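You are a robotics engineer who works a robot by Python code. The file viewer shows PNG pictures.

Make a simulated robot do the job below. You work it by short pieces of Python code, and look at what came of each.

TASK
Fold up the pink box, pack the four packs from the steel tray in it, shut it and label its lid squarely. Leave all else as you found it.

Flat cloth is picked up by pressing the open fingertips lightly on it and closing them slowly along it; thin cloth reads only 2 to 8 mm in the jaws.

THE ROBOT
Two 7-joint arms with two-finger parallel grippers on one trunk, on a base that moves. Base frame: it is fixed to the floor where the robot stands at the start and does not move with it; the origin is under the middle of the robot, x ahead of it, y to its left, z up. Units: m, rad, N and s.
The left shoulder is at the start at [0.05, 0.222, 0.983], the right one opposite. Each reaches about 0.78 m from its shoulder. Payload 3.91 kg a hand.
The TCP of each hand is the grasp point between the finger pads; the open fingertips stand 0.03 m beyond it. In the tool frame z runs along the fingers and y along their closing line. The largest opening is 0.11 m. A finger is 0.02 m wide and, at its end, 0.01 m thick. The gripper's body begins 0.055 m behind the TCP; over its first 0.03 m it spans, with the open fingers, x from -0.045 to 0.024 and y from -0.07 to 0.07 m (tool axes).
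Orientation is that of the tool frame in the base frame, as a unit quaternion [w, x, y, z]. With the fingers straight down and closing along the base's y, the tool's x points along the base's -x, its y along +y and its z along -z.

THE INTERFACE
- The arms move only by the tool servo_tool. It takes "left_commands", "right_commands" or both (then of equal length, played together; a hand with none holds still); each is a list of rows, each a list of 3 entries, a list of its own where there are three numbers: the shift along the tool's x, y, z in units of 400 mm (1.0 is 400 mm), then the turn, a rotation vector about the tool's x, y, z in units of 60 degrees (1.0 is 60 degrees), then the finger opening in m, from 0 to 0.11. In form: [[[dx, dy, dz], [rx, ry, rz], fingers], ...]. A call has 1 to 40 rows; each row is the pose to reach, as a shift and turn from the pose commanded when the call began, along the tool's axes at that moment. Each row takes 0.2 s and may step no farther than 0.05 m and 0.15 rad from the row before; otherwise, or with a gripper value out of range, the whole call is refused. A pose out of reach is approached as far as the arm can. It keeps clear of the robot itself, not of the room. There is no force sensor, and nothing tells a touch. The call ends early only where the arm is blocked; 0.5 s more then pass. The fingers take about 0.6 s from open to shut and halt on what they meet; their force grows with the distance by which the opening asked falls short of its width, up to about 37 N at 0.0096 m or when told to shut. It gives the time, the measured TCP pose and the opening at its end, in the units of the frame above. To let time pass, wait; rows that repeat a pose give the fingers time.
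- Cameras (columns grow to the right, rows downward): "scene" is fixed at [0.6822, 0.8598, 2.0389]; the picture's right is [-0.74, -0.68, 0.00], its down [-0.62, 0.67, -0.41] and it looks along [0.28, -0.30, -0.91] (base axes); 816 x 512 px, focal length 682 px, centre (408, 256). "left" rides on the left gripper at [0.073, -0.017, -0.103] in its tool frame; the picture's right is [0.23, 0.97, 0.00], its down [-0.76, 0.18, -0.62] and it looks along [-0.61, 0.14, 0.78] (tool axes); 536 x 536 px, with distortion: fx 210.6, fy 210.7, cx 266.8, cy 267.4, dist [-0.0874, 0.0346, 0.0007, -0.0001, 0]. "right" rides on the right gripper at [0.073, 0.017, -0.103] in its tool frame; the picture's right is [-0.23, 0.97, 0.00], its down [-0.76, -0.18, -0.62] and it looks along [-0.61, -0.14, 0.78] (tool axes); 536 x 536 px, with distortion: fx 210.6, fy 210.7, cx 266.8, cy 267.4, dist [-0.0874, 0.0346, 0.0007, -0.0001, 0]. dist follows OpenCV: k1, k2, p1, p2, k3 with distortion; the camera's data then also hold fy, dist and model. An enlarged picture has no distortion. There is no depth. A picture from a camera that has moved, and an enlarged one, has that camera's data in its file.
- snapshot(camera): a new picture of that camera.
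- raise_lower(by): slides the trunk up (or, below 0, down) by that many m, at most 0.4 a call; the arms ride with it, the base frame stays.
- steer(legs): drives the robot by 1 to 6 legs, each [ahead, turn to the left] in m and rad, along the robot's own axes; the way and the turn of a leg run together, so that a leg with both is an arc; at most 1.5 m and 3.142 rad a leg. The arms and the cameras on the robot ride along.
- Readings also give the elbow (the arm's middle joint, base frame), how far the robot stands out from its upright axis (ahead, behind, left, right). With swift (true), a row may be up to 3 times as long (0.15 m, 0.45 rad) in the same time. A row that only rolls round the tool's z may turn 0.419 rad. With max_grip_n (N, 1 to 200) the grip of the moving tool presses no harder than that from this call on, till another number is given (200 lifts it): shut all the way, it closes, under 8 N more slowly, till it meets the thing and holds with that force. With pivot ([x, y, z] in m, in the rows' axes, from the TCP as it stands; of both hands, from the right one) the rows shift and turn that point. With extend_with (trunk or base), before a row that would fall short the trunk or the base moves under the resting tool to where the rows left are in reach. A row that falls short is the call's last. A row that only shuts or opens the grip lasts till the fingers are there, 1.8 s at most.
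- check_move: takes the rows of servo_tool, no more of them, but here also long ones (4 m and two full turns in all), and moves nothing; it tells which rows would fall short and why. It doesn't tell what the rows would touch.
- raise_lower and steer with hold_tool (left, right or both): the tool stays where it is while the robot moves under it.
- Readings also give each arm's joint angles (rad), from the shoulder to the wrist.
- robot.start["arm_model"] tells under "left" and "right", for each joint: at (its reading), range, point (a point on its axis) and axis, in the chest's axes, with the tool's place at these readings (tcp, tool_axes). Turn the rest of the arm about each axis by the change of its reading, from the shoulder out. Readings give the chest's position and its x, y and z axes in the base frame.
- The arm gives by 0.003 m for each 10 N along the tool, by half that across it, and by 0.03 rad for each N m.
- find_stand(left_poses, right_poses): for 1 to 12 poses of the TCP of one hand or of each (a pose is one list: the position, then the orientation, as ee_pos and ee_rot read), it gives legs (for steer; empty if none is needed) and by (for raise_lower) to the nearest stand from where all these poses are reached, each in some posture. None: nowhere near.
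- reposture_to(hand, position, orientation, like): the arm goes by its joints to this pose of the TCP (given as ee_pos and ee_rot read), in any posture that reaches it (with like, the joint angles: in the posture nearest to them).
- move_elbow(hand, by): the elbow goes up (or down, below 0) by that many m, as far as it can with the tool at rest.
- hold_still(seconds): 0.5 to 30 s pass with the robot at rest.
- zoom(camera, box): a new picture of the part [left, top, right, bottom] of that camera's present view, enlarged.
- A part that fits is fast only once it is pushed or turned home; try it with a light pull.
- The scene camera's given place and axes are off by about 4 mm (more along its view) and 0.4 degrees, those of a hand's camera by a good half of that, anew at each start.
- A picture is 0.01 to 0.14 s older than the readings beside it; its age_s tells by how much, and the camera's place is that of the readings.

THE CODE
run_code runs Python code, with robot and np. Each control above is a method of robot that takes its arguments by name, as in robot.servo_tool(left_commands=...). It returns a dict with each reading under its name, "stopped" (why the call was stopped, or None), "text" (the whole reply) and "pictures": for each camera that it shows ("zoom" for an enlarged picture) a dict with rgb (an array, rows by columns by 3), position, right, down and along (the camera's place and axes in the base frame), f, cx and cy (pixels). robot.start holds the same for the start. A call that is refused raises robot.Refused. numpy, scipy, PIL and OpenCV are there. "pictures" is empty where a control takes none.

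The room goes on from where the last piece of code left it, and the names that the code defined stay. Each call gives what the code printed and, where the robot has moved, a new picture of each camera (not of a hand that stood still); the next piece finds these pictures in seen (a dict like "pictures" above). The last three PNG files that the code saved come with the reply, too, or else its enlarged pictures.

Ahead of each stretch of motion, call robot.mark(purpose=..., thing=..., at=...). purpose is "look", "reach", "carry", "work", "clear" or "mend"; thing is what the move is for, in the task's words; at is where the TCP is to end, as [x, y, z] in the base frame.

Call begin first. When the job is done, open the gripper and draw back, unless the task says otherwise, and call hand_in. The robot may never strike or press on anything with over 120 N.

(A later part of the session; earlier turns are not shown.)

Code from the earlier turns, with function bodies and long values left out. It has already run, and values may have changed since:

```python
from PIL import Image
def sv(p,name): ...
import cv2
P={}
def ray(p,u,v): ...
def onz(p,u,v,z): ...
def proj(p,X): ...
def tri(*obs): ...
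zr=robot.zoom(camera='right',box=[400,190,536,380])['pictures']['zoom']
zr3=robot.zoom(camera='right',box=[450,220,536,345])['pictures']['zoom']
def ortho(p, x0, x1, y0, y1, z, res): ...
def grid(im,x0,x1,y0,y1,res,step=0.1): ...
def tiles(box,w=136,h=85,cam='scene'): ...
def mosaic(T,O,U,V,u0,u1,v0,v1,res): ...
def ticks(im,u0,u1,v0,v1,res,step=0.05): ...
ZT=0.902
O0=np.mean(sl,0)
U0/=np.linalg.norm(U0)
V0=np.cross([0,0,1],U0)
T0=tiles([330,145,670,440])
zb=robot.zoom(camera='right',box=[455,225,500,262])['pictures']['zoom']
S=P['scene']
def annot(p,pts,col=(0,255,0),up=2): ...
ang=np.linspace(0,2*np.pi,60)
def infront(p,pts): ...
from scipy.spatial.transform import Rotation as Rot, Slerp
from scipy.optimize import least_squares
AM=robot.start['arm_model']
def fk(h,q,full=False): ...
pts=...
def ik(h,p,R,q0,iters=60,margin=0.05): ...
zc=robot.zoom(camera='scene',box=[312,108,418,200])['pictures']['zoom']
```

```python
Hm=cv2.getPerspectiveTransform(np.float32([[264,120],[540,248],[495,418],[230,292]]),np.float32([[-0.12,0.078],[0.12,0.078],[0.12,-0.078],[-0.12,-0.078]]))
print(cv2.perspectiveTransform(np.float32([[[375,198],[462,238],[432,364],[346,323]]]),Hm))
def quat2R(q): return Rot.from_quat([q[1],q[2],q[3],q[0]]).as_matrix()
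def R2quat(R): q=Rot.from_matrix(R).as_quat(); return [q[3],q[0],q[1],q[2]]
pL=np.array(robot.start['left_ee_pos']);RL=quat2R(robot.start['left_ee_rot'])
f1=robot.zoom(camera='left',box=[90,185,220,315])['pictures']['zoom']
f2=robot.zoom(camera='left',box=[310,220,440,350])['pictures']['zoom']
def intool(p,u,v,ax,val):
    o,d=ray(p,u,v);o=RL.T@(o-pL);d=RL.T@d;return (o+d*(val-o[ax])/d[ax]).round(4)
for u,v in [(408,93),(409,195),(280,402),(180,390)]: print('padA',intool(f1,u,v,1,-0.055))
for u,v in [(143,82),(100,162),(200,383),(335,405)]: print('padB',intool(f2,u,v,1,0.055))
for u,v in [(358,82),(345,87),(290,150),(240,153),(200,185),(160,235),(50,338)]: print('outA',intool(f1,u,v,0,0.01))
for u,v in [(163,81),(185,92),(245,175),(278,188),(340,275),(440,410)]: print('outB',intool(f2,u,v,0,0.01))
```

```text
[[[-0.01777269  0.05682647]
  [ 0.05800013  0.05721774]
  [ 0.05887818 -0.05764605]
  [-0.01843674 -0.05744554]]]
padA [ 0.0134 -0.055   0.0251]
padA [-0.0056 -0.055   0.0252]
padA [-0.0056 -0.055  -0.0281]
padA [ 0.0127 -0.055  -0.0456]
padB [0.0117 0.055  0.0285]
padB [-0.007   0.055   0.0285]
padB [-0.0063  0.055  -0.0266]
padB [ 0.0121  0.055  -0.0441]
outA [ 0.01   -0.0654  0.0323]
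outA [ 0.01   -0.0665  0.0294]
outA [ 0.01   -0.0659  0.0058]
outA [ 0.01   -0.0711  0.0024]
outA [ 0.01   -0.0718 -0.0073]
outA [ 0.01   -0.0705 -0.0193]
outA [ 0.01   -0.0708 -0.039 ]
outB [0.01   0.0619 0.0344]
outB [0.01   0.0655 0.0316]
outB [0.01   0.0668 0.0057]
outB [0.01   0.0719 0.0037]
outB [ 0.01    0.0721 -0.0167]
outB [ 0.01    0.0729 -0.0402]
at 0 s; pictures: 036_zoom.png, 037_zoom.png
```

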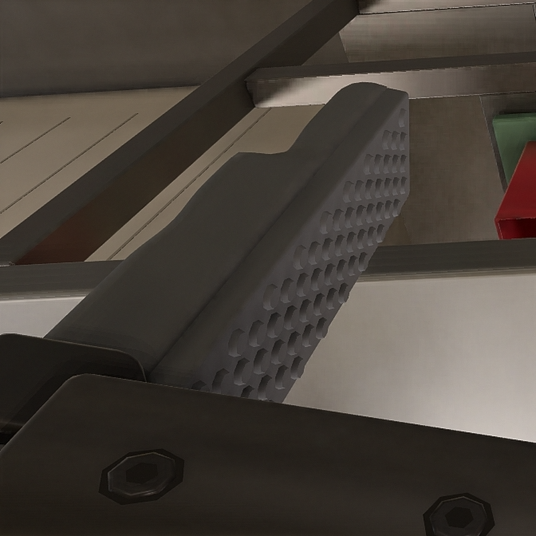

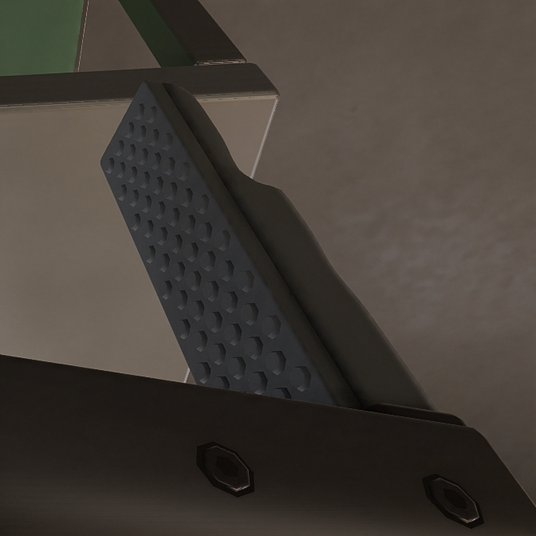

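```python
RD=np.array([[-1,0,0],[0,1,0],[0,0,-1.]])
def Rx(d):return Rot.from_euler('x',d,degrees=True).as_matrix()
def Ry(d):return Rot.from_euler('y',d,degrees=True).as_matrix()
def Rz(d):return Rot.from_euler('z',d,degrees=True).as_matrix()
rng=np.random.default_rng(0)
def ikbest(h,p,R,n=6,margin=0.05):
    rg=np.array(AM[h]['range']);best=None
    for k in range(n):
        q0=np.array(AM[h]['at']) if k==0 else rg[:,0]+rng.random(7)*(rg[:,1]-rg[:,0])
        q,e=ik(h,p,R,q0,margin=margin)
        if e<1e-3:return q,e
        if best is None or e<best[1]:best=(q,e)
    return best
for H in (1.1,1.16,1.22):
    print('H',H)
    for x in (0.25,0.33,0.41,0.5,0.56,0.6):
        print(x,' '.join('%5.3f'%ikbest('left',np.array([x,y,0.93-H]),RD,3)[1] for y in (-0.1,0,0.1,0.2,0.3,0.45,0.6)), '|',' '.join('%5.3f'%ikbest('left',np.array([x,y,1.06-H]),RD,3)[1] for y in (0,0.15,0.3)))
```

```text
H 1.1
0.25 0.155 0.078 0.006 0.022 0.013 0.000 0.000 | 0.069 0.000 0.000
0.33 0.000 0.000 0.000 0.000 0.000 0.000 0.000 | 0.088 0.000 0.000
0.41 0.000 0.094 0.025 0.000 0.000 0.000 0.000 | 0.084 0.000 0.000
0.5 0.169 0.122 0.000 0.008 0.000 0.000 0.001 | 0.112 0.000 0.000
0.56 0.152 0.094 0.000 0.025 0.000 0.007 0.043 | 0.000 0.000 0.000
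0.6 0.039 0.005 0.011 0.000 0.000 0.007 0.068 | 0.156 0.000 0.000
H 1.16
0.25 0.082 0.000 0.024 0.020 0.011 0.000 0.000 | 0.083 0.001 0.000
0.33 0.074 0.000 0.000 0.000 0.000 0.000 0.000 | 0.070 0.000 0.000
0.41 0.184 0.000 0.000 0.000 0.000 0.000 0.000 | 0.000 0.000 0.000
0.5 0.000 0.000 0.000 0.024 0.000 0.000 0.001 | 0.000 0.000 0.000
0.56 0.105 0.000 0.000 0.003 0.000 0.023 0.041 | 0.106 0.000 0.003
0.6 0.040 0.081 0.000 0.000 0.000 0.047 0.069 | 0.087 0.000 0.000
H 1.22
0.25 0.061 0.043 0.000 0.006 0.000 0.000 0.000 | 0.000 0.013 0.012
0.33 0.000 0.120 0.051 0.000 0.000 0.000 0.000 | 0.078 0.000 0.000
0.41 0.000 0.000 0.000 0.000 0.000 0.000 0.000 | 0.092 0.000 0.000
0.5 0.000 0.075 0.000 0.012 0.000 0.000 0.047 | 0.120 0.000 0.000
0.56 0.022 0.000 0.000 0.007 0.053 0.000 0.049 | 0.000 0.038 0.010
0.6 0.045 0.100 0.000 0.107 0.000 0.015 0.077 | 0.015 0.000 0.000
at 0 s; pictures: none, as the robot has not moved
```

```python
RG=np.array(AM['left']['range'])
def _ry(a):c,s=np.cos(a),np.sin(a);return np.array([[c,0,s],[0,1,0],[-s,0,c]])
def iks(h,p,R,n=72):
    """all solutions over swivel; p,R in chest axes. returns q array, elbow array, margin"""
    s=1 if h=='left' else -1
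    Sh=np.array([0.05,0.2222*s,0]);W=p-0.19*R[:,2]-Sh;d=np.linalg.norm(W)
    a=np.array([0.02,0,-0.298]);b=np.array([-0.02,0,-0.288]);la,lb=np.linalg.norm(a),np.linalg.norm(b)
    c=(d*d-la*la-lb*lb)/(2*la*lb)
    if abs(c)>1:return np.zeros((0,7)),np.zeros((0,3)),np.zeros(0)
    q4=np.arccos(c)+np.arctan2(.02,.298)+np.arctan2(.02,.288)
    R4=_ry(-q4);w=a+R4@b
    R0=Rot.align_vectors([W],[w])[0]
    Rs=(Rot.from_rotvec(np.outer(np.linspace(0,2*np.pi,n,endpoint=False),W/d))*R0)
    E=Rs.apply(a)+Sh
    e=Rs.as_euler('YXZ')
    Rw=(Rs*Rot.from_matrix(R4)).inv()*Rot.from_matrix(R@RD.T)
    import warnings
    with warnings.catch_warnings():
        warnings.simplefilter('ignore');f=Rw.as_euler('ZYZ')
    Q=[];EE=[]
    wr=lambda x:(x+np.pi)%(2*np.pi)-np.pi
    for e_ in (e,np.stack([e[:,0]+np.pi,np.pi-e[:,1],e[:,2]+np.pi],1)):
        for f_ in (f,np.stack([f[:,0]+np.pi,-f[:,1],f[:,2]+np.pi],1)):
            Q.append(wr(np.stack([-e_[:,0],s*e_[:,1],s*e_[:,2],np.full(n,q4),s*f_[:,0],-f_[:,1],s*f_[:,2]],1)));EE.append(E)
    Q=np.concatenate(Q);EE=np.concatenate(EE)
    mg=np.minimum(Q-RG[:,0],RG[:,1]-Q).min(1)
    k=mg>0
    return Q[k],EE[k],mg[k]
p,R=fk('right',AM['right']['at']);Q,E,mg=iks('right',p,R,360);i=np.argmin(np.abs(Q-AM['right']['at']).sum(1));print(Q[i].round(3),AM['right']['at'])
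def marg(h,p,R):
    Q,E,mg=iks(h,np.array(p,float),R);return mg.max() if len(mg) else -1
for H in (1.1,1.16,1.22):
    print('H',H)
    for x in (0.25,0.33,0.41,0.5,0.56,0.6):
        print('%.2f'%x,' '.join('%5.2f'%marg('left',[x,y,0.93-H],RD) for y in (-0.1,0,0.1,0.2,0.3,0.45,0.6)), '|',' '.join('%5.2f'%marg('left',[x,y,1.06-H],RD) for y in (0,0.15,0.3)))
```

```text
[ 2.366  0.036 -1.437  1.12  -0.864  2.001 -1.84 ] [2.35637, 0.03386, -1.4214, 1.11771, -0.87685, 2.00992, -1.83486]
H 1.1
0.25  0.30  0.31  0.06 -1.00 -1.00  0.32  0.72 |  0.45  0.15  0.16
0.33  0.35  0.55  0.33  0.23  0.27  0.56  0.68 |  0.62  0.41  0.42
0.41  0.33  0.64  0.65  0.56  0.53  0.55  0.65 |  0.58  0.49  0.39
0.50  0.18  0.53  0.61  0.58  0.57  0.52 -1.00 |  0.45  0.47  0.39
0.56 -1.00  0.38  0.60  0.58  0.55  0.51 -1.00 |  0.26  0.43  0.38
0.60 -1.00 -1.00  0.51  0.56  0.54 -1.00 -1.00 | -1.00  0.34  0.32
H 1.16
0.25  0.31  0.31  0.07 -1.00 -1.00  0.33  0.72 |  0.36  0.04  0.05
0.33  0.35  0.55  0.34  0.24  0.28  0.57  0.77 |  0.59  0.32  0.32
0.41  0.33  0.64  0.65  0.57  0.60  0.57  0.67 |  0.61  0.56  0.42
0.50  0.18  0.54  0.65  0.67  0.62  0.60 -1.00 |  0.50  0.54  0.46
0.56 -1.00  0.37  0.65  0.63  0.64  0.61 -1.00 |  0.34  0.51  0.46
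0.60 -1.00 -1.00  0.52  0.63  0.61 -1.00 -1.00 | -1.00  0.47  0.44
H 1.22
0.25  0.32  0.37  0.13  0.02  0.06  0.38  0.75 |  0.31 -1.00 -1.00
0.33  0.36  0.60  0.39  0.30  0.34  0.62  0.78 |  0.55  0.27  0.28
0.41  0.32  0.64  0.68  0.62  0.65  0.74  0.74 |  0.62  0.59  0.51
0.50  0.15  0.52  0.72  0.70  0.72  0.71 -1.00 |  0.53  0.58  0.56
0.56 -1.00  0.34  0.65  0.72  0.69  0.62 -1.00 |  0.37  0.58  0.55
0.60 -1.00 -1.00  0.48  0.69  0.66 -1.00 -1.00 | -1.00  0.55  0.52
at 0 s; pictures: none, as the robot has not moved
```

```python
for u,v in [(535,100),(535,200),(535,260),(530,305),(500,355),(535,20),(450,5)]: print((u,v),onz(P['left'],u,v,0).round(2))
# cart front edge from sharp tiles
mm=mosaic(T0,O0,U0,V0,-0.36,-0.05,-0.22,-0.05,0.0004)
Image.fromarray(mm).save('a.png')
def simlegs(st,legs):
    x,y,h=st;out=[]
    for d,t in legs:
        for k in range(20):
            h+=t/40;x+=d/20*np.cos(h);y+=d/20*np.sin(h);h+=t/40;out.append((x,y,h))
    return np.array(out)
C0=np.array([0.364,0.570,0.9]);CU=np.array([-0.9595,-0.282,0]);CV=np.array([0.282,-0.9595,0])
def cart(X): X=np.asarray(X)[...,:2]-C0[:2];return np.stack([X@CU[:2],X@CV[:2]],-1)
HD=np.arctan2(CV[1],CV[0])
goal=C0-0.46*CU-0.43*CV
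def mk(z): return [[0,1.6],[z[0],0],[z[1],-(1.6-HD-np.pi/2)],[0.30,-np.pi/2]]
r=least_squares(lambda z:simlegs((0,0,0),mk(z))[-1,:2]-goal[:2],[0.7,0.5]);legs=mk(r.x);print(legs,goal)
tr=simlegs((0,0,0),legs);c=cart(tr[:,:2]);dd=np.hypot(np.maximum(c[:,0],0),np.maximum(-c[:,1],0));print('min dist to cart',dd.min(),'max y',tr[:,1].max())
```

```text
(535, 100) [-0.06  1.52  0.  ]
(535, 200) [0.29 2.01 0.  ]
(535, 260) [0.64 2.48 0.  ]
(530, 305) [1.05 2.95 0.  ]
(500, 355) [1.83 3.53 0.  ]
(535, 20) [-0.21  1.26  0.  ]
(450, 5) [-0.2   0.93  0.  ]
[[0, 1.6], [np.float64(0.60199213251733), 0], [np.float64(0.8505614510102149), np.float64(-1.3141460584917217)], [0.3, -1.5707963267948966]] [0.68411  1.112305 0.9     ]
min dist to cart 0.38073382236991676 max y 1.2493960510382325
at 0 s; pictures: a.png
```

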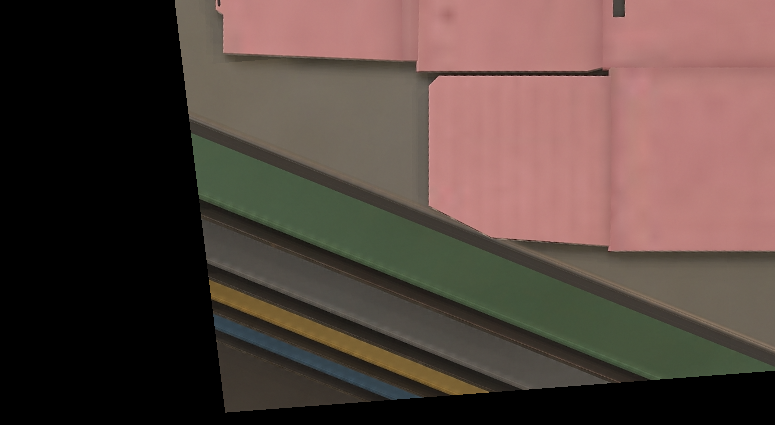

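```python
ST={}
def upd(r):
    global ST
    ST.update({k:v for k,v in r.items() if k not in('pictures','text')})
    return r
upd(robot.start)
robot.mark(purpose='reach',thing='pink box',at=[0.80,0.55,1.1])
r=upd(robot.raise_lower(by=0.19));print(r['text'])
r=upd(robot.steer(legs=[[float(a),float(b)] for a,b in legs]));print(r['text'])
```

```text
time: 2.9
left_ee_pos: [0.3001, 0.3537, 1.2962]
left_ee_rot: [0.001, -0.001, 1.0, 0.0]
left_grip_width: 0.11
left_joint angles: [0.091, 2.278, 0.456, 1.674, 2.389, -1.923, 0.394]
left_elbow: [0.0509, 0.4414, 1.3715]
right_ee_pos: [0.3401, 0.0303, 1.3291]
right_ee_rot: [0.0, 0.0, 1.0, -0.001]
right_grip_width: 0.11
right_joint angles: [2.358, 0.037, -1.426, 1.122, -0.874, 2.007, -1.834]
right_elbow: [0.2601, -0.2126, 1.3882]
trunk travel left (down, up): [-0.415, 0.067]
robot x, y, heading: [-0.0004, -0.0008, -0.001]
stands out: [0.385, 0.293, 0.515, 0.293]
chest position: [0.0002, -0.0002, 1.1718]
chest axes: [[1.0, 0.0, 0.0], [0.0, 1.0, 0.0], [0.0, 0.0, 1.0]]
time: 18.2
left_ee_pos: [1.1094, 0.9286, 1.2986]
left_ee_rot: [0.0, 0.597, 0.802, 0.001]
left_grip_width: 0.11
left_joint angles: [0.089, 2.279, 0.457, 1.672, 2.391, -1.923, 0.394]
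left_elbow: [1.1245, 1.1933, 1.3728]
right_ee_pos: [0.8105, 0.7991, 1.3307]
right_ee_rot: [0.001, 0.598, 0.802, 0.001]
right_grip_width: 0.11
right_joint angles: [2.358, 0.035, -1.422, 1.117, -0.874, 2.011, -1.836]
right_elbow: [0.555, 0.807, 1.3849]
trunk travel left (down, up): [-0.415, 0.068]
robot x, y, heading: [0.6867, 1.1142, -1.284]
stands out: [0.385, 0.293, 0.515, 0.293]
chest position: [0.6852, 1.117, 1.1711]
chest axes: [[0.2864, -0.9581, 0.0005], [0.9581, 0.2864, -0.0003], [0.0001, 0.0005, 1.0]]
cut short: leg 3, 4
at 18 s; pictures: scene, right, left
```

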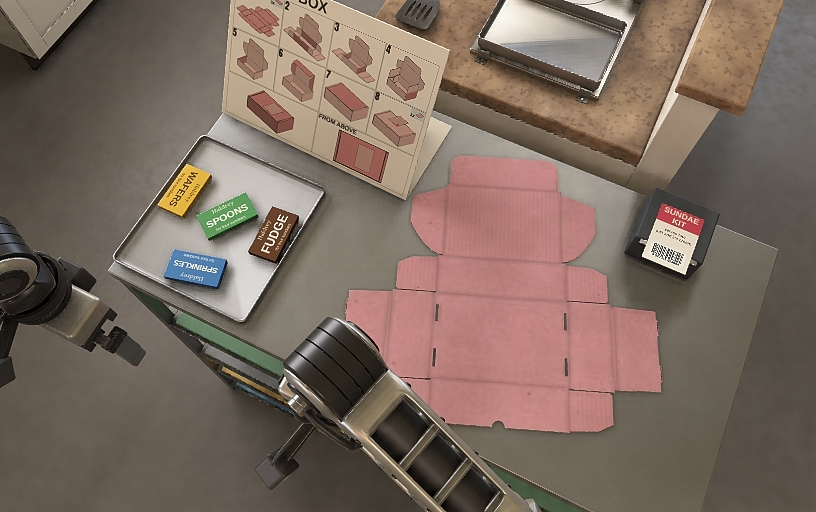

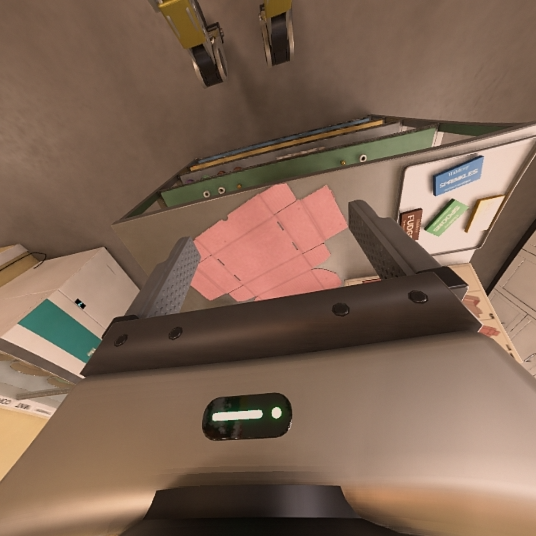

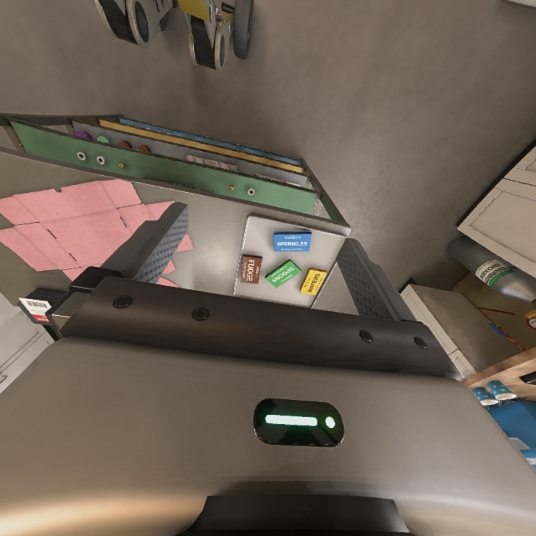

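```python
def pose(h): return np.array(ST[h+'_ee_pos'],float),quat2R(ST[h+'_ee_rot'])
VIEWS=[]
def grab(cam,box=None,tag=''):
    r=robot.zoom(camera=cam,box=box) if box else robot.snapshot(camera=cam)
    p=dict(r['pictures']['zoom' if box else cam]);p['cam']=cam;p['tag']=tag
    if cam!='scene': p['tcp'],p['R']=pose(cam)
    return p
A1=grab('right',[180,160,360,320],'A');A2=grab('left',[0,150,200,320],'A')
A3=grab('right',[390,130,536,270],'A');A4=grab('left',[225,205,360,320],'A');A5=grab('left',[0,275,70,335],'A')
for nm,p in (('right',zr3),):
    p['cam']='right';p['tcp']=np.array(robot.start['right_ee_pos']);p['R']=quat2R(robot.start['right_ee_rot'])
print(cart([0.6867,1.1142]))
robot.mark(purpose='reach',thing='pink box',at=[0.80,0.55,1.1])
r=upd(robot.steer(legs=[[0.105,0]]));print(r['text'])
B1=grab('right',[170,130,360,320],'B');B2=grab('left',[0,120,200,310],'B')
sv(A1,'a.png');sv(B1,'b.png');sv(B2,'c.png')
```

```text
[-0.46309505 -0.4311585 ]
time: 19.7
left_ee_pos: [1.1415, 0.8279, 1.2967]
left_ee_rot: [0.0, 0.597, 0.802, 0.0]
left_grip_width: 0.11
left_joint angles: [0.089, 2.279, 0.457, 1.672, 2.391, -1.923, 0.394]
left_elbow: [1.1536, 1.0934, 1.3752]
right_ee_pos: [0.8408, 0.6968, 1.3296]
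right_ee_rot: [0.001, 0.596, 0.803, 0.0]
right_grip_width: 0.11
right_joint angles: [2.358, 0.035, -1.422, 1.117, -0.876, 2.011, -1.836]
right_elbow: [0.5823, 0.7049, 1.3855]
trunk travel left (down, up): [-0.415, 0.068]
robot x, y, heading: [0.7157, 1.0136, -1.277]
stands out: [0.386, 0.293, 0.515, 0.293]
chest position: [0.7156, 1.0118, 1.1725]
chest axes: [[0.2882, -0.9576, -0.0009], [0.9576, 0.2882, 0.0], [0.0003, -0.0008, 1.0]]
at 20 s; pictures: scene, right, left, a.png, b.png, c.png
```

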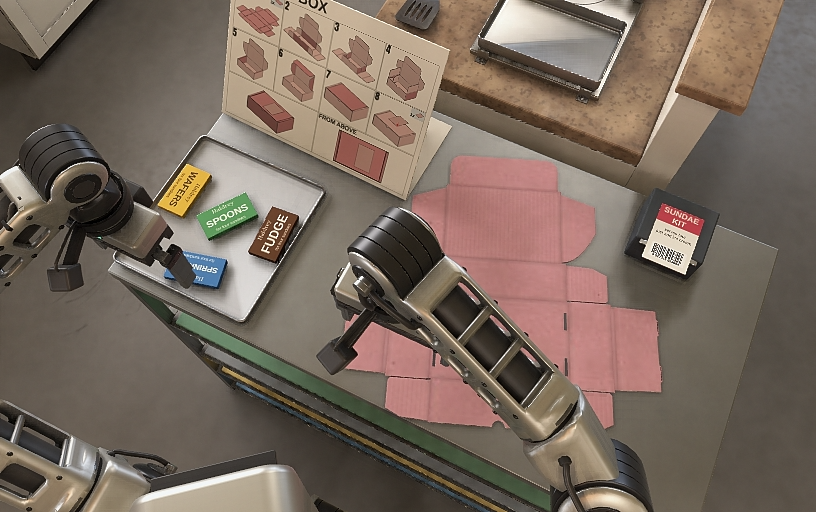

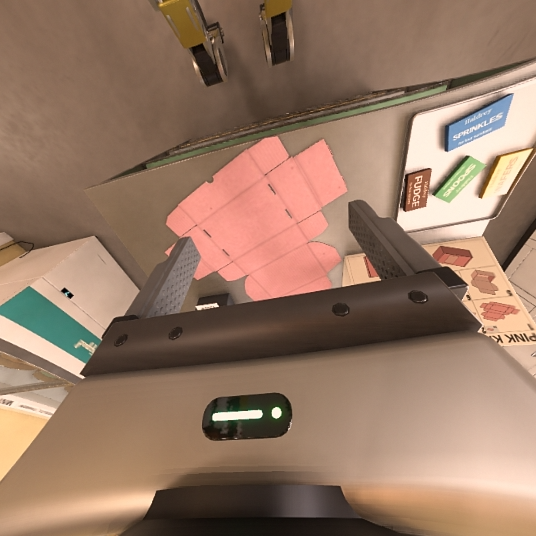

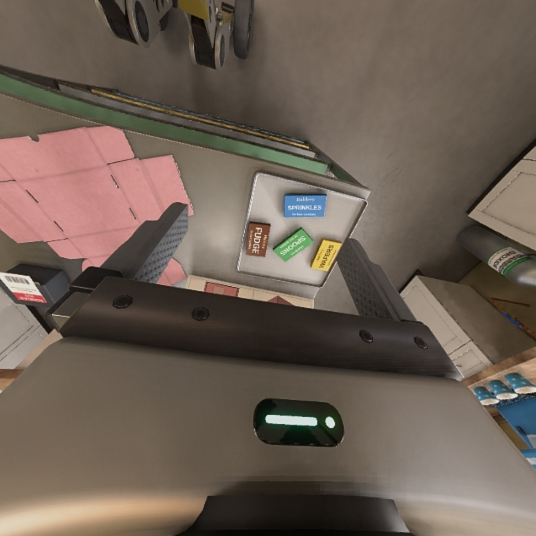

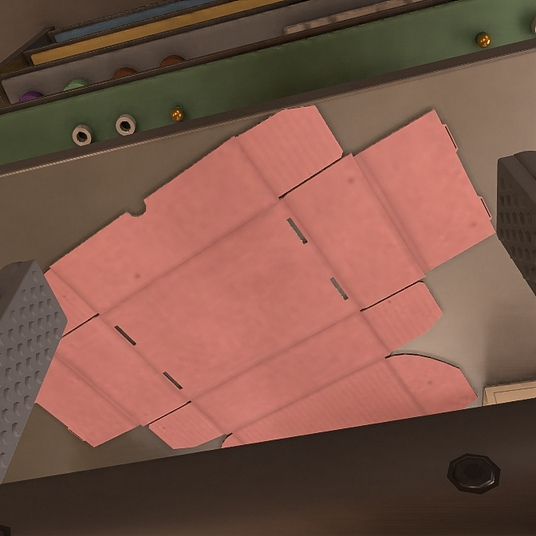

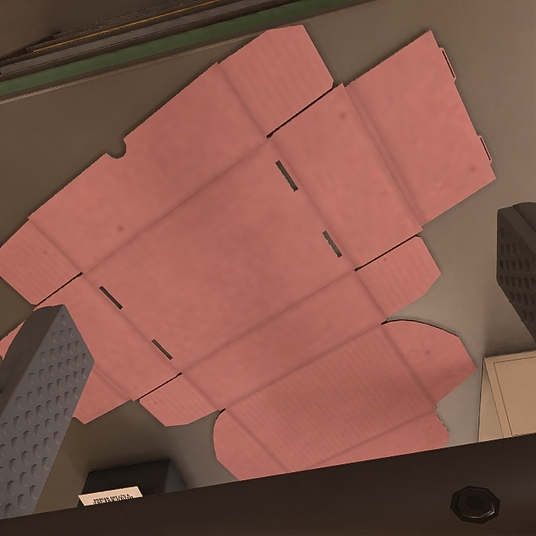

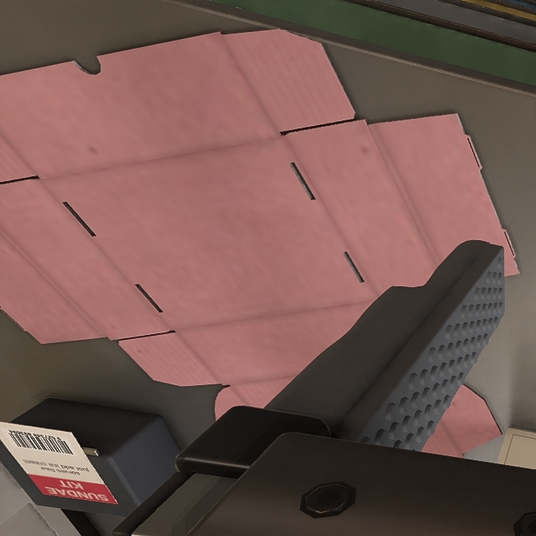

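```python
RES=0.0004;EXT=(-0.30,0.30,-0.18,0.39)
def pink(im):
    im=im.astype(np.float32);r,g,b=im[...,0],im[...,1],im[...,2]
    s=(r-g)/(r+g+8)
    return np.clip((s-0.12)/0.05,0,1)*np.clip((r-70)/40,0,1)*np.clip(((b+5)/(g+5)-0.78)/0.08,0,1)
TM=mosaic(T0,O0,U0,V0,*EXT,RES);TP=pink(TM)
F=[(0.1125,0.0405),(0.1125,-0.0405),(0.175,-0.138),(0.19,-0.079),(0.271,-0.071),(0.271,0.071),(0.19,0.078),(0.175,0.138),(0.1715,0.271),(0.106,0.296),(0.115,0.151),(0.12,-0.079),(0.12,0.079)]
F=F+[(-a,b) for a,b in F]+[(0,-0.145)]
def uv2px(u,v): return int(round((u-EXT[0])/RES)),int(round((EXT[3]-v)/RES))
def match(views,O,U,V,feats=F,srch=0.012,half=0.021,thr=0.9):
    out=[]
    for p in views:
        im=pink(mosaic([p],O,U,V,*EXT,RES));im=cv2.GaussianBlur(im,(0,0),1.5);tp=cv2.GaussianBlur(TP,(0,0),1.5)
        for (u,v) in feats:
            c,r=uv2px(u,v);hw=int(half/RES);s=int(srch/RES)
            if c-hw-s<0 or r-hw-s<0 or c+hw+s>=im.shape[1] or r+hw+s>=im.shape[0]:
                s=min(c-hw,r-hw,im.shape[1]-1-c-hw,im.shape[0]-1-r-hw)
            t=tp[r-hw:r+hw+1,c-hw:c+hw+1];w=im[r-hw-s:r+hw+s+1,c-hw-s:c+hw+s+1]
            m=cv2.matchTemplate(w,t,cv2.TM_CCOEFF_NORMED);j,i=np.unravel_index(np.argmax(m),m.shape)
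            if m[j,i]<thr or i in(0,m.shape[1]-1) or j in(0,m.shape[0]-1):continue
            di=0.5*(m[j,i-1]-m[j,i+1])/(m[j,i-1]-2*m[j,i]+m[j,i+1]);dj=0.5*(m[j-1,i]-m[j+1,i])/(m[j-1,i]-2*m[j,i]+m[j+1,i])
            X=O+(u+(i+di-s)*RES)*U+(v-(j+dj-s)*RES)*V
            out.append((p,(u,v),proj(p,X)[0],m[j,i]))
    return out
zr['cam']='right';zr['tcp']=zr3['tcp'];zr['R']=zr3['R']
zr3['tag']='0';
OBS0=match([zr3,A1,A2,B1,B2],O0,U0,V0)
for p in [zr3,A1,A2,B1,B2]:
    d=[((onz(p,*o[2],ZT)-O0)@np.stack([U0,V0],1)-o[1])*1000 for o in OBS0 if o[0] is p]
    print(p['cam'],p['tag'],len(d),np.mean(d,0).round(1),np.std(d,0).round(1))
Image.fromarray((TP*255).astype(np.uint8)).resize((750,712)).save('a.png')
```

```text
right 0 6 [ 4.1 -6. ] [1.9 0.3]
right A 17 [-0.7 -5.7] [0.7 0.7]
left A 14 [4.1 0.4] [4.  0.6]
right B 23 [-0.2 -4.8] [0.8 1.7]
left B 15 [ 5.7 -2. ] [0.7 0.6]
at 20 s; pictures: a.png
```

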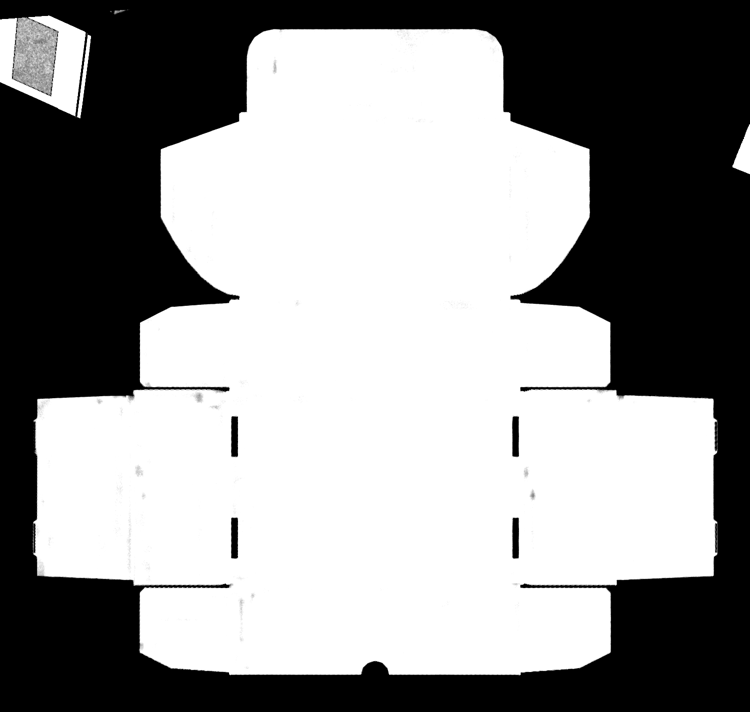

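```python
def enh(p,g=0.6,up=1):
    im=(255*(np.asarray(p['rgb'])/255.)**g).astype(np.uint8)
    return cv2.resize(im,None,fx=up,fy=up,interpolation=cv2.INTER_CUBIC) if up!=1 else im
FL1=grab('left',[160,195,205,240]);FL2=grab('left',[325,230,370,275])
FR1=grab('right',[168,228,213,273]);FR2=grab('right',[335,192,380,237])
Image.fromarray(np.hstack([enh(FL1),enh(FL2)])).save('a.png');Image.fromarray(np.hstack([enh(FR1),enh(FR2)])).save('b.png')
```

```text
at 20 s; pictures: a.png, b.png
```

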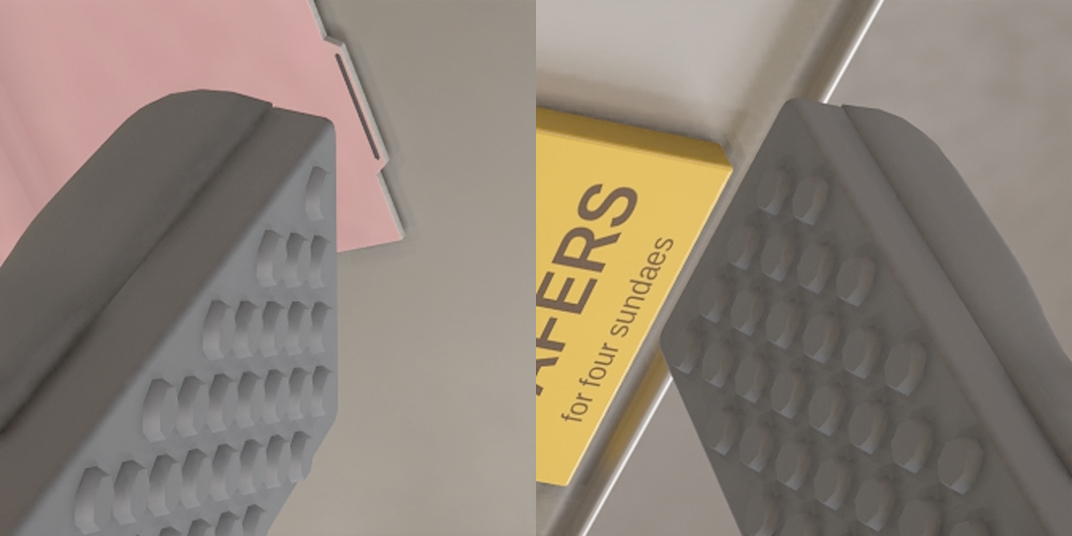

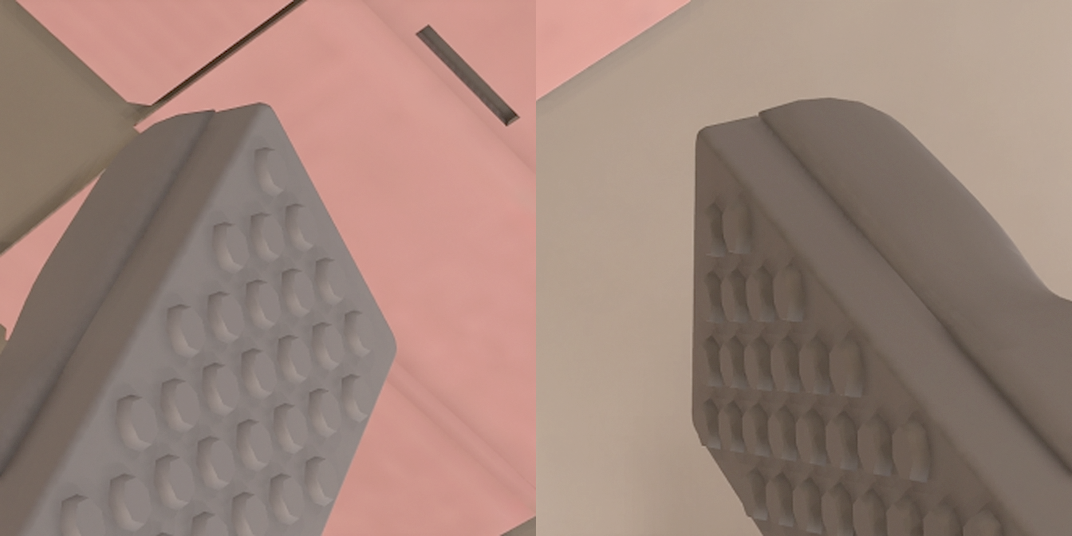

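```python
FING=[(FL1,1,-1,335,119),(FL1,-1,-1,338,418),(FL2,1,1,254,97),(FL2,-1,1,122,342),(FR1,1,-1,269,102),(FR1,-1,-1,399,348),(FR2,1,1,161,129),(FR2,-1,1,157,422)]
CAL={'left':np.zeros(6),'right':np.zeros(6),'scene':np.zeros(6)}
def corr(p,cal=None,nz=None):
    c=(cal or CAL)[p.get('cam','scene')]
    M=np.stack([p['right'],p['down'],p['along']],1);M=Rot.from_matrix(M).as_matrix()
    q=dict(p);pos=np.array(p['position'])+M@c[:3];M=M@Rot.from_rotvec(c[3:]).as_matrix()
    if nz is not None:
        Rn=Rot.from_rotvec(nz[3:]).as_matrix();pos=p['tcp']+Rn@(pos-p['tcp'])+nz[:3];M=Rn@M
    q['position']=pos;q['right'],q['down'],q['along']=M.T
    return q
FPX={f:proj(S,O0+f[0]*U0+f[1]*V0)[0] for f in F}
EPOCHS=[OBS0]   # each: observations of the flat blank at one pose
EP0=[np.zeros(3)]
def frame_from_scene(cal,z):
    s=corr(S,cal);X={f:onz(s,*FPX[f],z) for f in F}
    A=np.array([[f[0],f[1]] for f in F]);B=np.array([X[f][:2] for f in F])
    a=A-A.mean(0);b=B-B.mean(0);th=np.arctan2((a[:,0]*b[:,1]-a[:,1]*b[:,0]).sum(),(a*b).sum())
    R=np.array([[np.cos(th),-np.sin(th)],[np.sin(th),np.cos(th)]]);sc=np.sum((a@R.T)*b)/np.sum(a*a)
    o=B.mean(0)-sc*R@A.mean(0)
    return o,th,{f:R.T@(X[f][:2]-o) for f in F},sc
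def BA(zprior=None,verbose=True):
    keys=sorted({(o[0]['cam'],o[0]['tag']) for E in EPOCHS for o in E if o[0]['cam']!='scene'})
    ne=len(EPOCHS)
    def un(x):
        cal={'left':x[:6],'right':x[6:12],'scene':x[12:18]};z=x[18];fg=x[19:23];ep=x[23:23+3*(ne-1)].reshape(-1,3);nz=x[23+3*(ne-1):].reshape(-1,6)
        return cal,z,fg,ep,dict(zip(keys,nz))
    def res(x):
        cal,z,fg,ep,nz=un(x);o0,th0,loc,sc=frame_from_scene(cal,z);r=[]
        for k,E in enumerate(EPOCHS):
            o,th=(o0,th0) if k==0 else (ep[k-1][:2],ep[k-1][2])
            R=np.array([[np.cos(th),-np.sin(th)],[np.sin(th),np.cos(th)]]);cache={}
            for p,f,px,q in E:
                if id(p) not in cache: cache[id(p)]=corr(p,cal,nz.get((p['cam'],p['tag'])))
                r+=list((onz(cache[id(p)],*px,z)[:2]-(o+R@loc[f]))/0.0004)
        for p,sx,sy,u,v in FING:
            X=p['tcp']+p['R']@np.array([fg[3]+sx*fg[0],sy*fg[1],fg[2]]);r+=list((proj(corr(p,cal),X)[0]-[u,v])/4.)
        hs=np.array([.0023]*3+[.004]*3)
        r+=list(cal['left']/hs)+list(cal['right']/hs)+list(cal['scene']/np.array([.004,.004,.008,.007,.007,.007]))
        r+=list((fg-[0.0095,0.055,0.029,0])/[0.001,0.0007,0.001,0.0007])
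        for v in nz.values(): r+=list(v/np.array([.0008]*3+[.002]*3))
        if zprior: r.append((z-zprior[0])/zprior[1])
        return np.array(r)
    x0=np.r_[np.zeros(18),0.902,0.0095,0.055,0.029,0,np.ravel(EP0[1:]),np.zeros(6*len(keys))]
    s=least_squares(res,x0,loss='soft_l1',f_scale=2,x_scale=0.001)
    cal,z,fg,ep,nz=un(s.x);sd=np.sqrt(np.diag(np.linalg.inv(s.jac.T@s.jac)))
    o0,th0,loc,sc=frame_from_scene(cal,z)
    if verbose:
        for k in cal: print(k,(cal[k]*1000).round(1))
        print('z',z,sd[18],'finger',fg.round(4),'scale',sc,'rms',np.sqrt(np.mean(s.fun**2)));print('pose0',o0,np.degrees(th0),'ep',ep)
        for k in nz: print(k,(nz[k]*1000).round(1))
    return cal,z,o0,th0,ep,sc,nz
cal,zt,o0,th0,ep,sc,nz=BA();CAL.update(cal)
```

```text
left [ 1.2  1.7  1.8  1.4 -2.4  4.6]
right [-2.7  0.6  0.9 -4.2  0.6  2.2]
scene [ 3.3  1.4  1.6 -0.9  0.3  2.5]
z 0.9030000913391689 0.0014209530639674062 finger [0.0097 0.0559 0.0288 0.0002] scale 0.9967349315269893 rms 2.9652197183866362
pose0 [0.79584365 0.49641948] -141.82991867997262 ep []
('left', 'A') [-0.3  0.5  0.5  2.   2.2 -0.3]
('left', 'B') [-0.3  0.4  0.5 -1.2 -1.8 -0.7]
('right', '0') [-0.2  0.2  0.  -0.  -0.5  1. ]
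('right', 'A') [ 0.6 -1.7 -0.7  0.3 -0.7 -0.6]
('right', 'B') [ 0.3  0.2 -0.4 -0.9  0.1  0.2]
at 20 s; pictures: none, as the robot has not moved
```

```python
TZ=0.9005   # table top estimate
class Fr:
    def __init__(s,o,th,z=None):
        s.o=np.array([o[0],o[1],TZ if z is None else z]);s.th=th;s.R=Rz(np.degrees(th))
    def w(s,p): return s.o+np.asarray(p,float)@s.R.T
    def l(s,X): return (np.asarray(X,float)-s.o)@s.R
RB=np.array([[0,-1,0],[-1,0,0],[0,0,-1.]])
def ori(yaw=0,lu=0,lv=0):
    """hand's top leans by lu deg toward +u, lv deg toward +v; yaw about its own vertical first"""
    return Ry(lu)@Rx(-lv)@Rz(yaw)@RB
def TP_(fr,pt,R=RB,g=0.0,off=(0,0,0.03)):
    """pose that puts tool point off at pt (frame coords)"""
    Rw=fr.R@R;return (fr.w(pt)-Rw@np.array(off,float),Rw,g)
def chest():
    return np.array(ST['chest position']),Rot.from_matrix(np.array(ST['chest axes']).T).as_matrix()
def mg_(h,P_):
    c,Rc=chest();return marg(h,Rc.T@(P_[0]-c),Rc.T@P_[1])
BOX=Fr(o0,th0)
tgt=C0-0.46*CU+0.125*CV
GOAL=Fr(tgt,np.arctan2(CU[1],CU[0]))
print(np.degrees(GOAL.th),np.degrees(BOX.th),GOAL.l(chest()[0]))
for lv in (0,-10,-20):
  for lu in (0,15,30):
    print(lv,lu,[round(mg_('right',TP_(GOAL,[u,-0.165,-0.01],ori(0,lu,lv))),2) for u in (0.03,0.06,0.09)],[round(mg_('right',TP_(GOAL,[u,-0.19,0.08],ori(0,lu,lv))),2) for u in (0.03,0.06,0.09)])
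print('ear front',[[round(mg_('right',TP_(GOAL,[u,-0.095,0.04],ori(0,lu,0))),2) for u in (0.17,0.14)] for lu in (0,-15,15)])
print(mg_('left',TP_(BOX,[-0.05,0,0])),mg_('left',TP_(GOAL,[-0.05,0,0])))
print(robot.check_move(right_commands=[[[0,-0.2,0.5],[0,0,0],0.0]]))
```

```text
-163.62177559439613 -141.82991867997262 [-0.00187209 -0.4497395   0.272     ]
0 0 [np.float64(0.34), np.float64(0.27), np.float64(0.21)] [np.float64(0.24), np.float64(0.17), np.float64(0.1)]
0 15 [np.float64(0.22), np.float64(0.17), np.float64(0.13)] [np.float64(0.11), np.float64(0.05), np.float64(0.01)]
0 30 [np.float64(0.16), np.float64(0.13), np.float64(0.12)] [np.float64(0.01), -1, -1]
-10 0 [np.float64(0.23), np.float64(0.15), np.float64(0.09)] [np.float64(0.14), np.float64(0.06), -1]
-10 15 [np.float64(0.1), np.float64(0.05), np.float64(0.01)] [-1, -1, -1]
-10 30 [np.float64(0.05), np.float64(0.01), -1] [-1, -1, -1]
-20 0 [np.float64(0.15), np.float64(0.07), -1] [np.float64(0.05), -1, -1]
-20 15 [np.float64(0.02), -1, -1] [-1, -1, -1]
-20 30 [-1, -1, -1] [-1, -1, -1]
ear front [[np.float64(0.34), np.float64(0.36)], [np.float64(0.4), np.float64(0.44)], [np.float64(0.32), np.float64(0.33)]]
0.4605091018897554 0.6903987132221323
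{'stopped': None, 'text': 'every row is in reach', 'every row is in reach': '', 'pictures': {}}
at 20 s; pictures: scene
```

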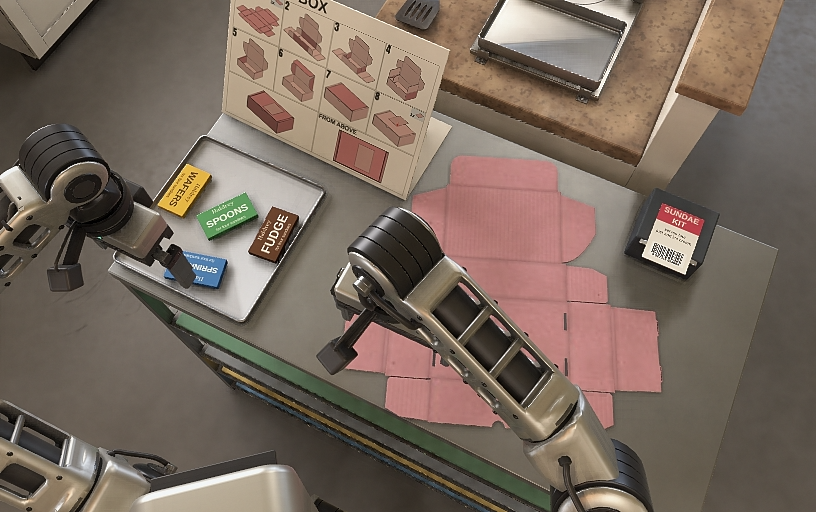

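```python
z1=grab('scene',[0,110,230,310]);z2=grab('scene',[300,195,470,385])
def drawbox(im,p,P_,lo,hi,col):
    c=np.array([[x,y,z] for x in (lo[0],hi[0]) for y in (lo[1],hi[1]) for z in (lo[2],hi[2])]);q=proj(p,P_[0]+c@P_[1].T).round().astype(int)
    for i in range(8):
        for k in (1,2,4):
            if i&k==0:cv2.line(im,tuple(map(int,q[i])),tuple(map(int,q[i|k])),col,1,cv2.LINE_AA)
ims=[]
for z_,h in ((z1,'left'),(z2,'right')):
    im=enh(z_,0.75).copy();c=corr(z_)
    drawbox(im,c,pose(h),(-0.045,-0.07,-0.085),(0.024,0.07,-0.055),(0,255,0))
    drawbox(im,c,pose(h),(-0.01,0.055,-0.055),(0.01,0.065,0.03),(0,255,255))
    drawbox(im,c,pose(h),(-0.05,-0.05,-0.24),(0.05,0.05,-0.14),(255,255,0))
    s=-1 if h=='left' else 1
    drawbox(im,c,pose(h),(0.06,s*0.017-0.02,-0.13),(0.10,s*0.017+0.02,-0.09),(255,0,0));ims.append(im)
Image.fromarray(ims[0]).save('a.png');Image.fromarray(ims[1]).save('b.png')
pl=corr(grab('left'));pL,RL=pose('left')
for u,v in [(105,278),(432,325),(62,337),(467,380)]: print(intool(pl,u,v,0,0.024))
```

```text
[ 0.024  -0.0541 -0.0593]
[ 0.024   0.0562 -0.0577]
[ 0.024  -0.0522 -0.0782]
[ 0.024   0.0539 -0.0773]
at 20 s; pictures: a.png, b.png
```

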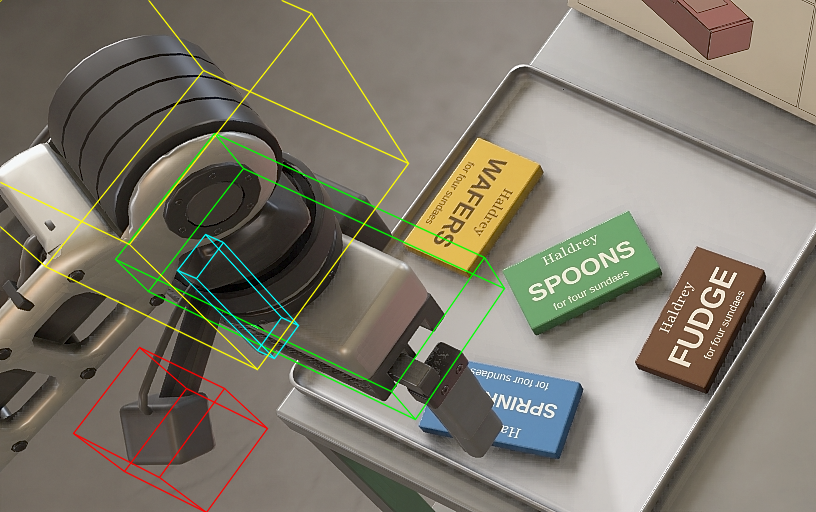

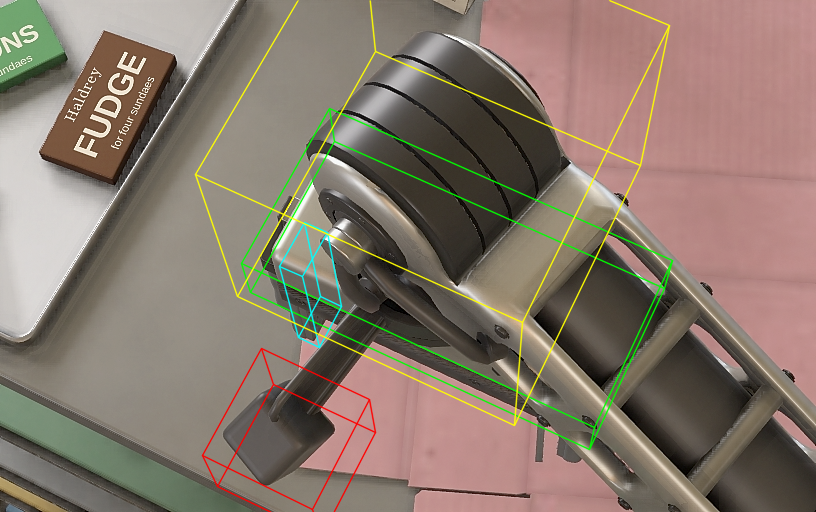

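```python
from scipy.interpolate import CubicSpline, PchipInterpolator
from scipy.spatial.transform import RotationSpline
CMD={h:(pose(h)[0],pose(h)[1],0.11) for h in('left','right')};NK={'left':1,'right':1}
def ang(A,B): return np.linalg.norm(Rot.from_matrix(A.T@B).as_rotvec())
def lerp(a,b,t):
    return (a[0]+(b[0]-a[0])*t,a[1]@Rot.from_rotvec(t*Rot.from_matrix(a[1].T@b[1]).as_rotvec()).as_matrix(),a[2]+(b[2]-a[2])*t)
def seg(a,b,n): return [lerp(a,b,(i+1)/n) for i in range(n)]
def flow(wps,v=0.04,w=0.13,ease=True,n=None,rnd=0.03):
    """rows through waypoints, corners rounded; v,w = largest step per row"""
    D=[wps[0]]
    for a,b in zip(wps[:-1],wps[1:]): D+=seg(a,b,max(2,int(max(np.linalg.norm(b[0]-a[0])/0.002,ang(a[1],b[1])/0.006))))
    k=int(rnd/0.002)
    if k>0 and len(wps)>2:
        N=len(D);D2=[]
        for i in range(N):
            m=min(k,i,N-1-i);sub=D[i-m:i+m+1]
            D2.append((np.mean([s[0] for s in sub],0),Rot.from_matrix(np.array([s[1] for s in sub])).mean().as_matrix(),D[i][2]))
        D=D2
    c=np.r_[0,np.cumsum([max(np.linalg.norm(b[0]-a[0])/v,ang(a[1],b[1])/w,1e-6) for a,b in zip(D[:-1],D[1:])])]
    nn=n or int(np.ceil(c[-1]+(1.0 if ease else 0)));nn=max(nn,1)
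    st=np.ones(nn)
    if ease and nn>=3: st[0]=st[-1]=0.5
    s=np.cumsum(st)/st.sum()*c[-1];out=[]
    for x in s:
        i=min(np.searchsorted(c,x-1e-9),len(c)-1);i=max(i,1);out.append(lerp(D[i-1],D[i],np.clip((x-c[i-1])/(c[i]-c[i-1]),0,1)))
    return out
def rows(h,Ps):
    p0,R0,_=CMD[h]
    out=[];prev=np.zeros(3)
    for p,R,g in Ps:
        rv=Rot.from_matrix(R0.T@R).as_rotvec()
        out.append([[float(x) for x in R0.T@(p-p0)/0.4],[float(x) for x in rv/np.radians(60)],float(np.clip(g,0,0.11))])
    return out
def pad(L,R):
    if L and R:
        n=max(len(L),len(R));L=L+[L[-1]]*(n-len(L));R=R+[R[-1]]*(n-len(R))
    return L,R
def chk(L=None,R=None):
    L,R=pad(L,R);kw={}
    if L:kw['left_commands']=rows('left',L)
    if R:kw['right_commands']=rows('right',R)
    t=robot.check_move(**kw)['text'];print('check:',len(L or R),'rows;',t);return t.startswith('every')
LOG=[]
def run(L=None,R=None,free='',check=True,**kw):
    L,R=pad(L,R)
    if check and not chk(L,R): raise RuntimeError('not in reach')
    if L:kw['left_commands']=rows('left',L)
    if R:kw['right_commands']=rows('right',R)
    r=upd(robot.servo_tool(**kw))
    for h,Ps in(('left',L),('right',R)):
        if Ps: CMD[h]=Ps[-1]
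    known=('time','left_','right_','trunk','robot','stands','chest')
    extra=[l for l in r['text'].split('\n') if not l.startswith(known)]
    print('t',r['time'],'stopped',r['stopped'],extra)
    for h in('left','right'):
        p,Rm=pose(h);e=p-CMD[h][0];er=Rot.from_matrix(Rm@CMD[h][1].T).as_rotvec();LOG.append((r['time'],h,e,er))
        print(h,'tip',(BOX.l(p+Rm[:,2]*0.03)*1000).round(1),'err',(e@BOX.R*1000).round(1),(er@BOX.R*1000).round(0),'g',ST[h+'_grip_width'],'q',np.round(ST[h+'_joint angles'],2))
        if h[0] in free and r['stopped'] is None and np.linalg.norm(e)<0.005:
            NK[h]=min(NK[h]+1,5);k=1/NK[h]
            CMD[h]=(CMD[h][0]+k*e,Rot.from_rotvec(k*er).as_matrix()@CMD[h][1],CMD[h][2])
    return r
def mark(pu,th,P_): robot.mark(purpose=pu,thing=th,at=[float(x) for x in np.round(P_[0],3)])
gL=0.07
L1=TP_(BOX,[-0.055,0.0,0.014],RB,gL)
Lp=flow([CMD['left'],TP_(BOX,[-0.075,-0.02,0.12],RB,gL),L1],rnd=0.06)
R1=TP_(GOAL,[0.10,-0.16,0.085],RB,0.0)
Rp=flow([CMD['right'],TP_(GOAL,[0.10,-0.13,0.25],RB,0.04),R1],rnd=0.06)
print(len(Lp),len(Rp),[round(float(np.linalg.norm(a[0]-b[0])),2) for a,b in zip(*pad(Lp,Rp))])
mark('reach','pink box',L1)
r=run(Lp,Rp,free='lr')
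```

```text
16 11 [0.33, 0.32, 0.31, 0.31, 0.3, 0.29, 0.28, 0.26, 0.25, 0.24, 0.23, 0.21, 0.21, 0.21, 0.23, 0.23]
check: 16 rows; left hand would fall short: row 9, 10, 11, 12, 13, 14, 15, 16 (row 9: joint 1, 2 at its end (1 is at the shoulder); short by 0.015 m and 0.017 rad; another posture of the arm reaches the last pose; with extend_with the robot looks for a place from which the rows are in reach)
Traceback (most recent call last):
  File "code23", line 70, in <module>
    r=run(Lp,Rp,free='lr')
  File "code23", line 46, in run
    if check and not chk(L,R): raise RuntimeError('not in reach')
                               ^^^^^^^^^^^^^^^^^^^^^^^^^^^^^^^^^^
RuntimeError: not in reach
at 20 s; pictures: scene
```

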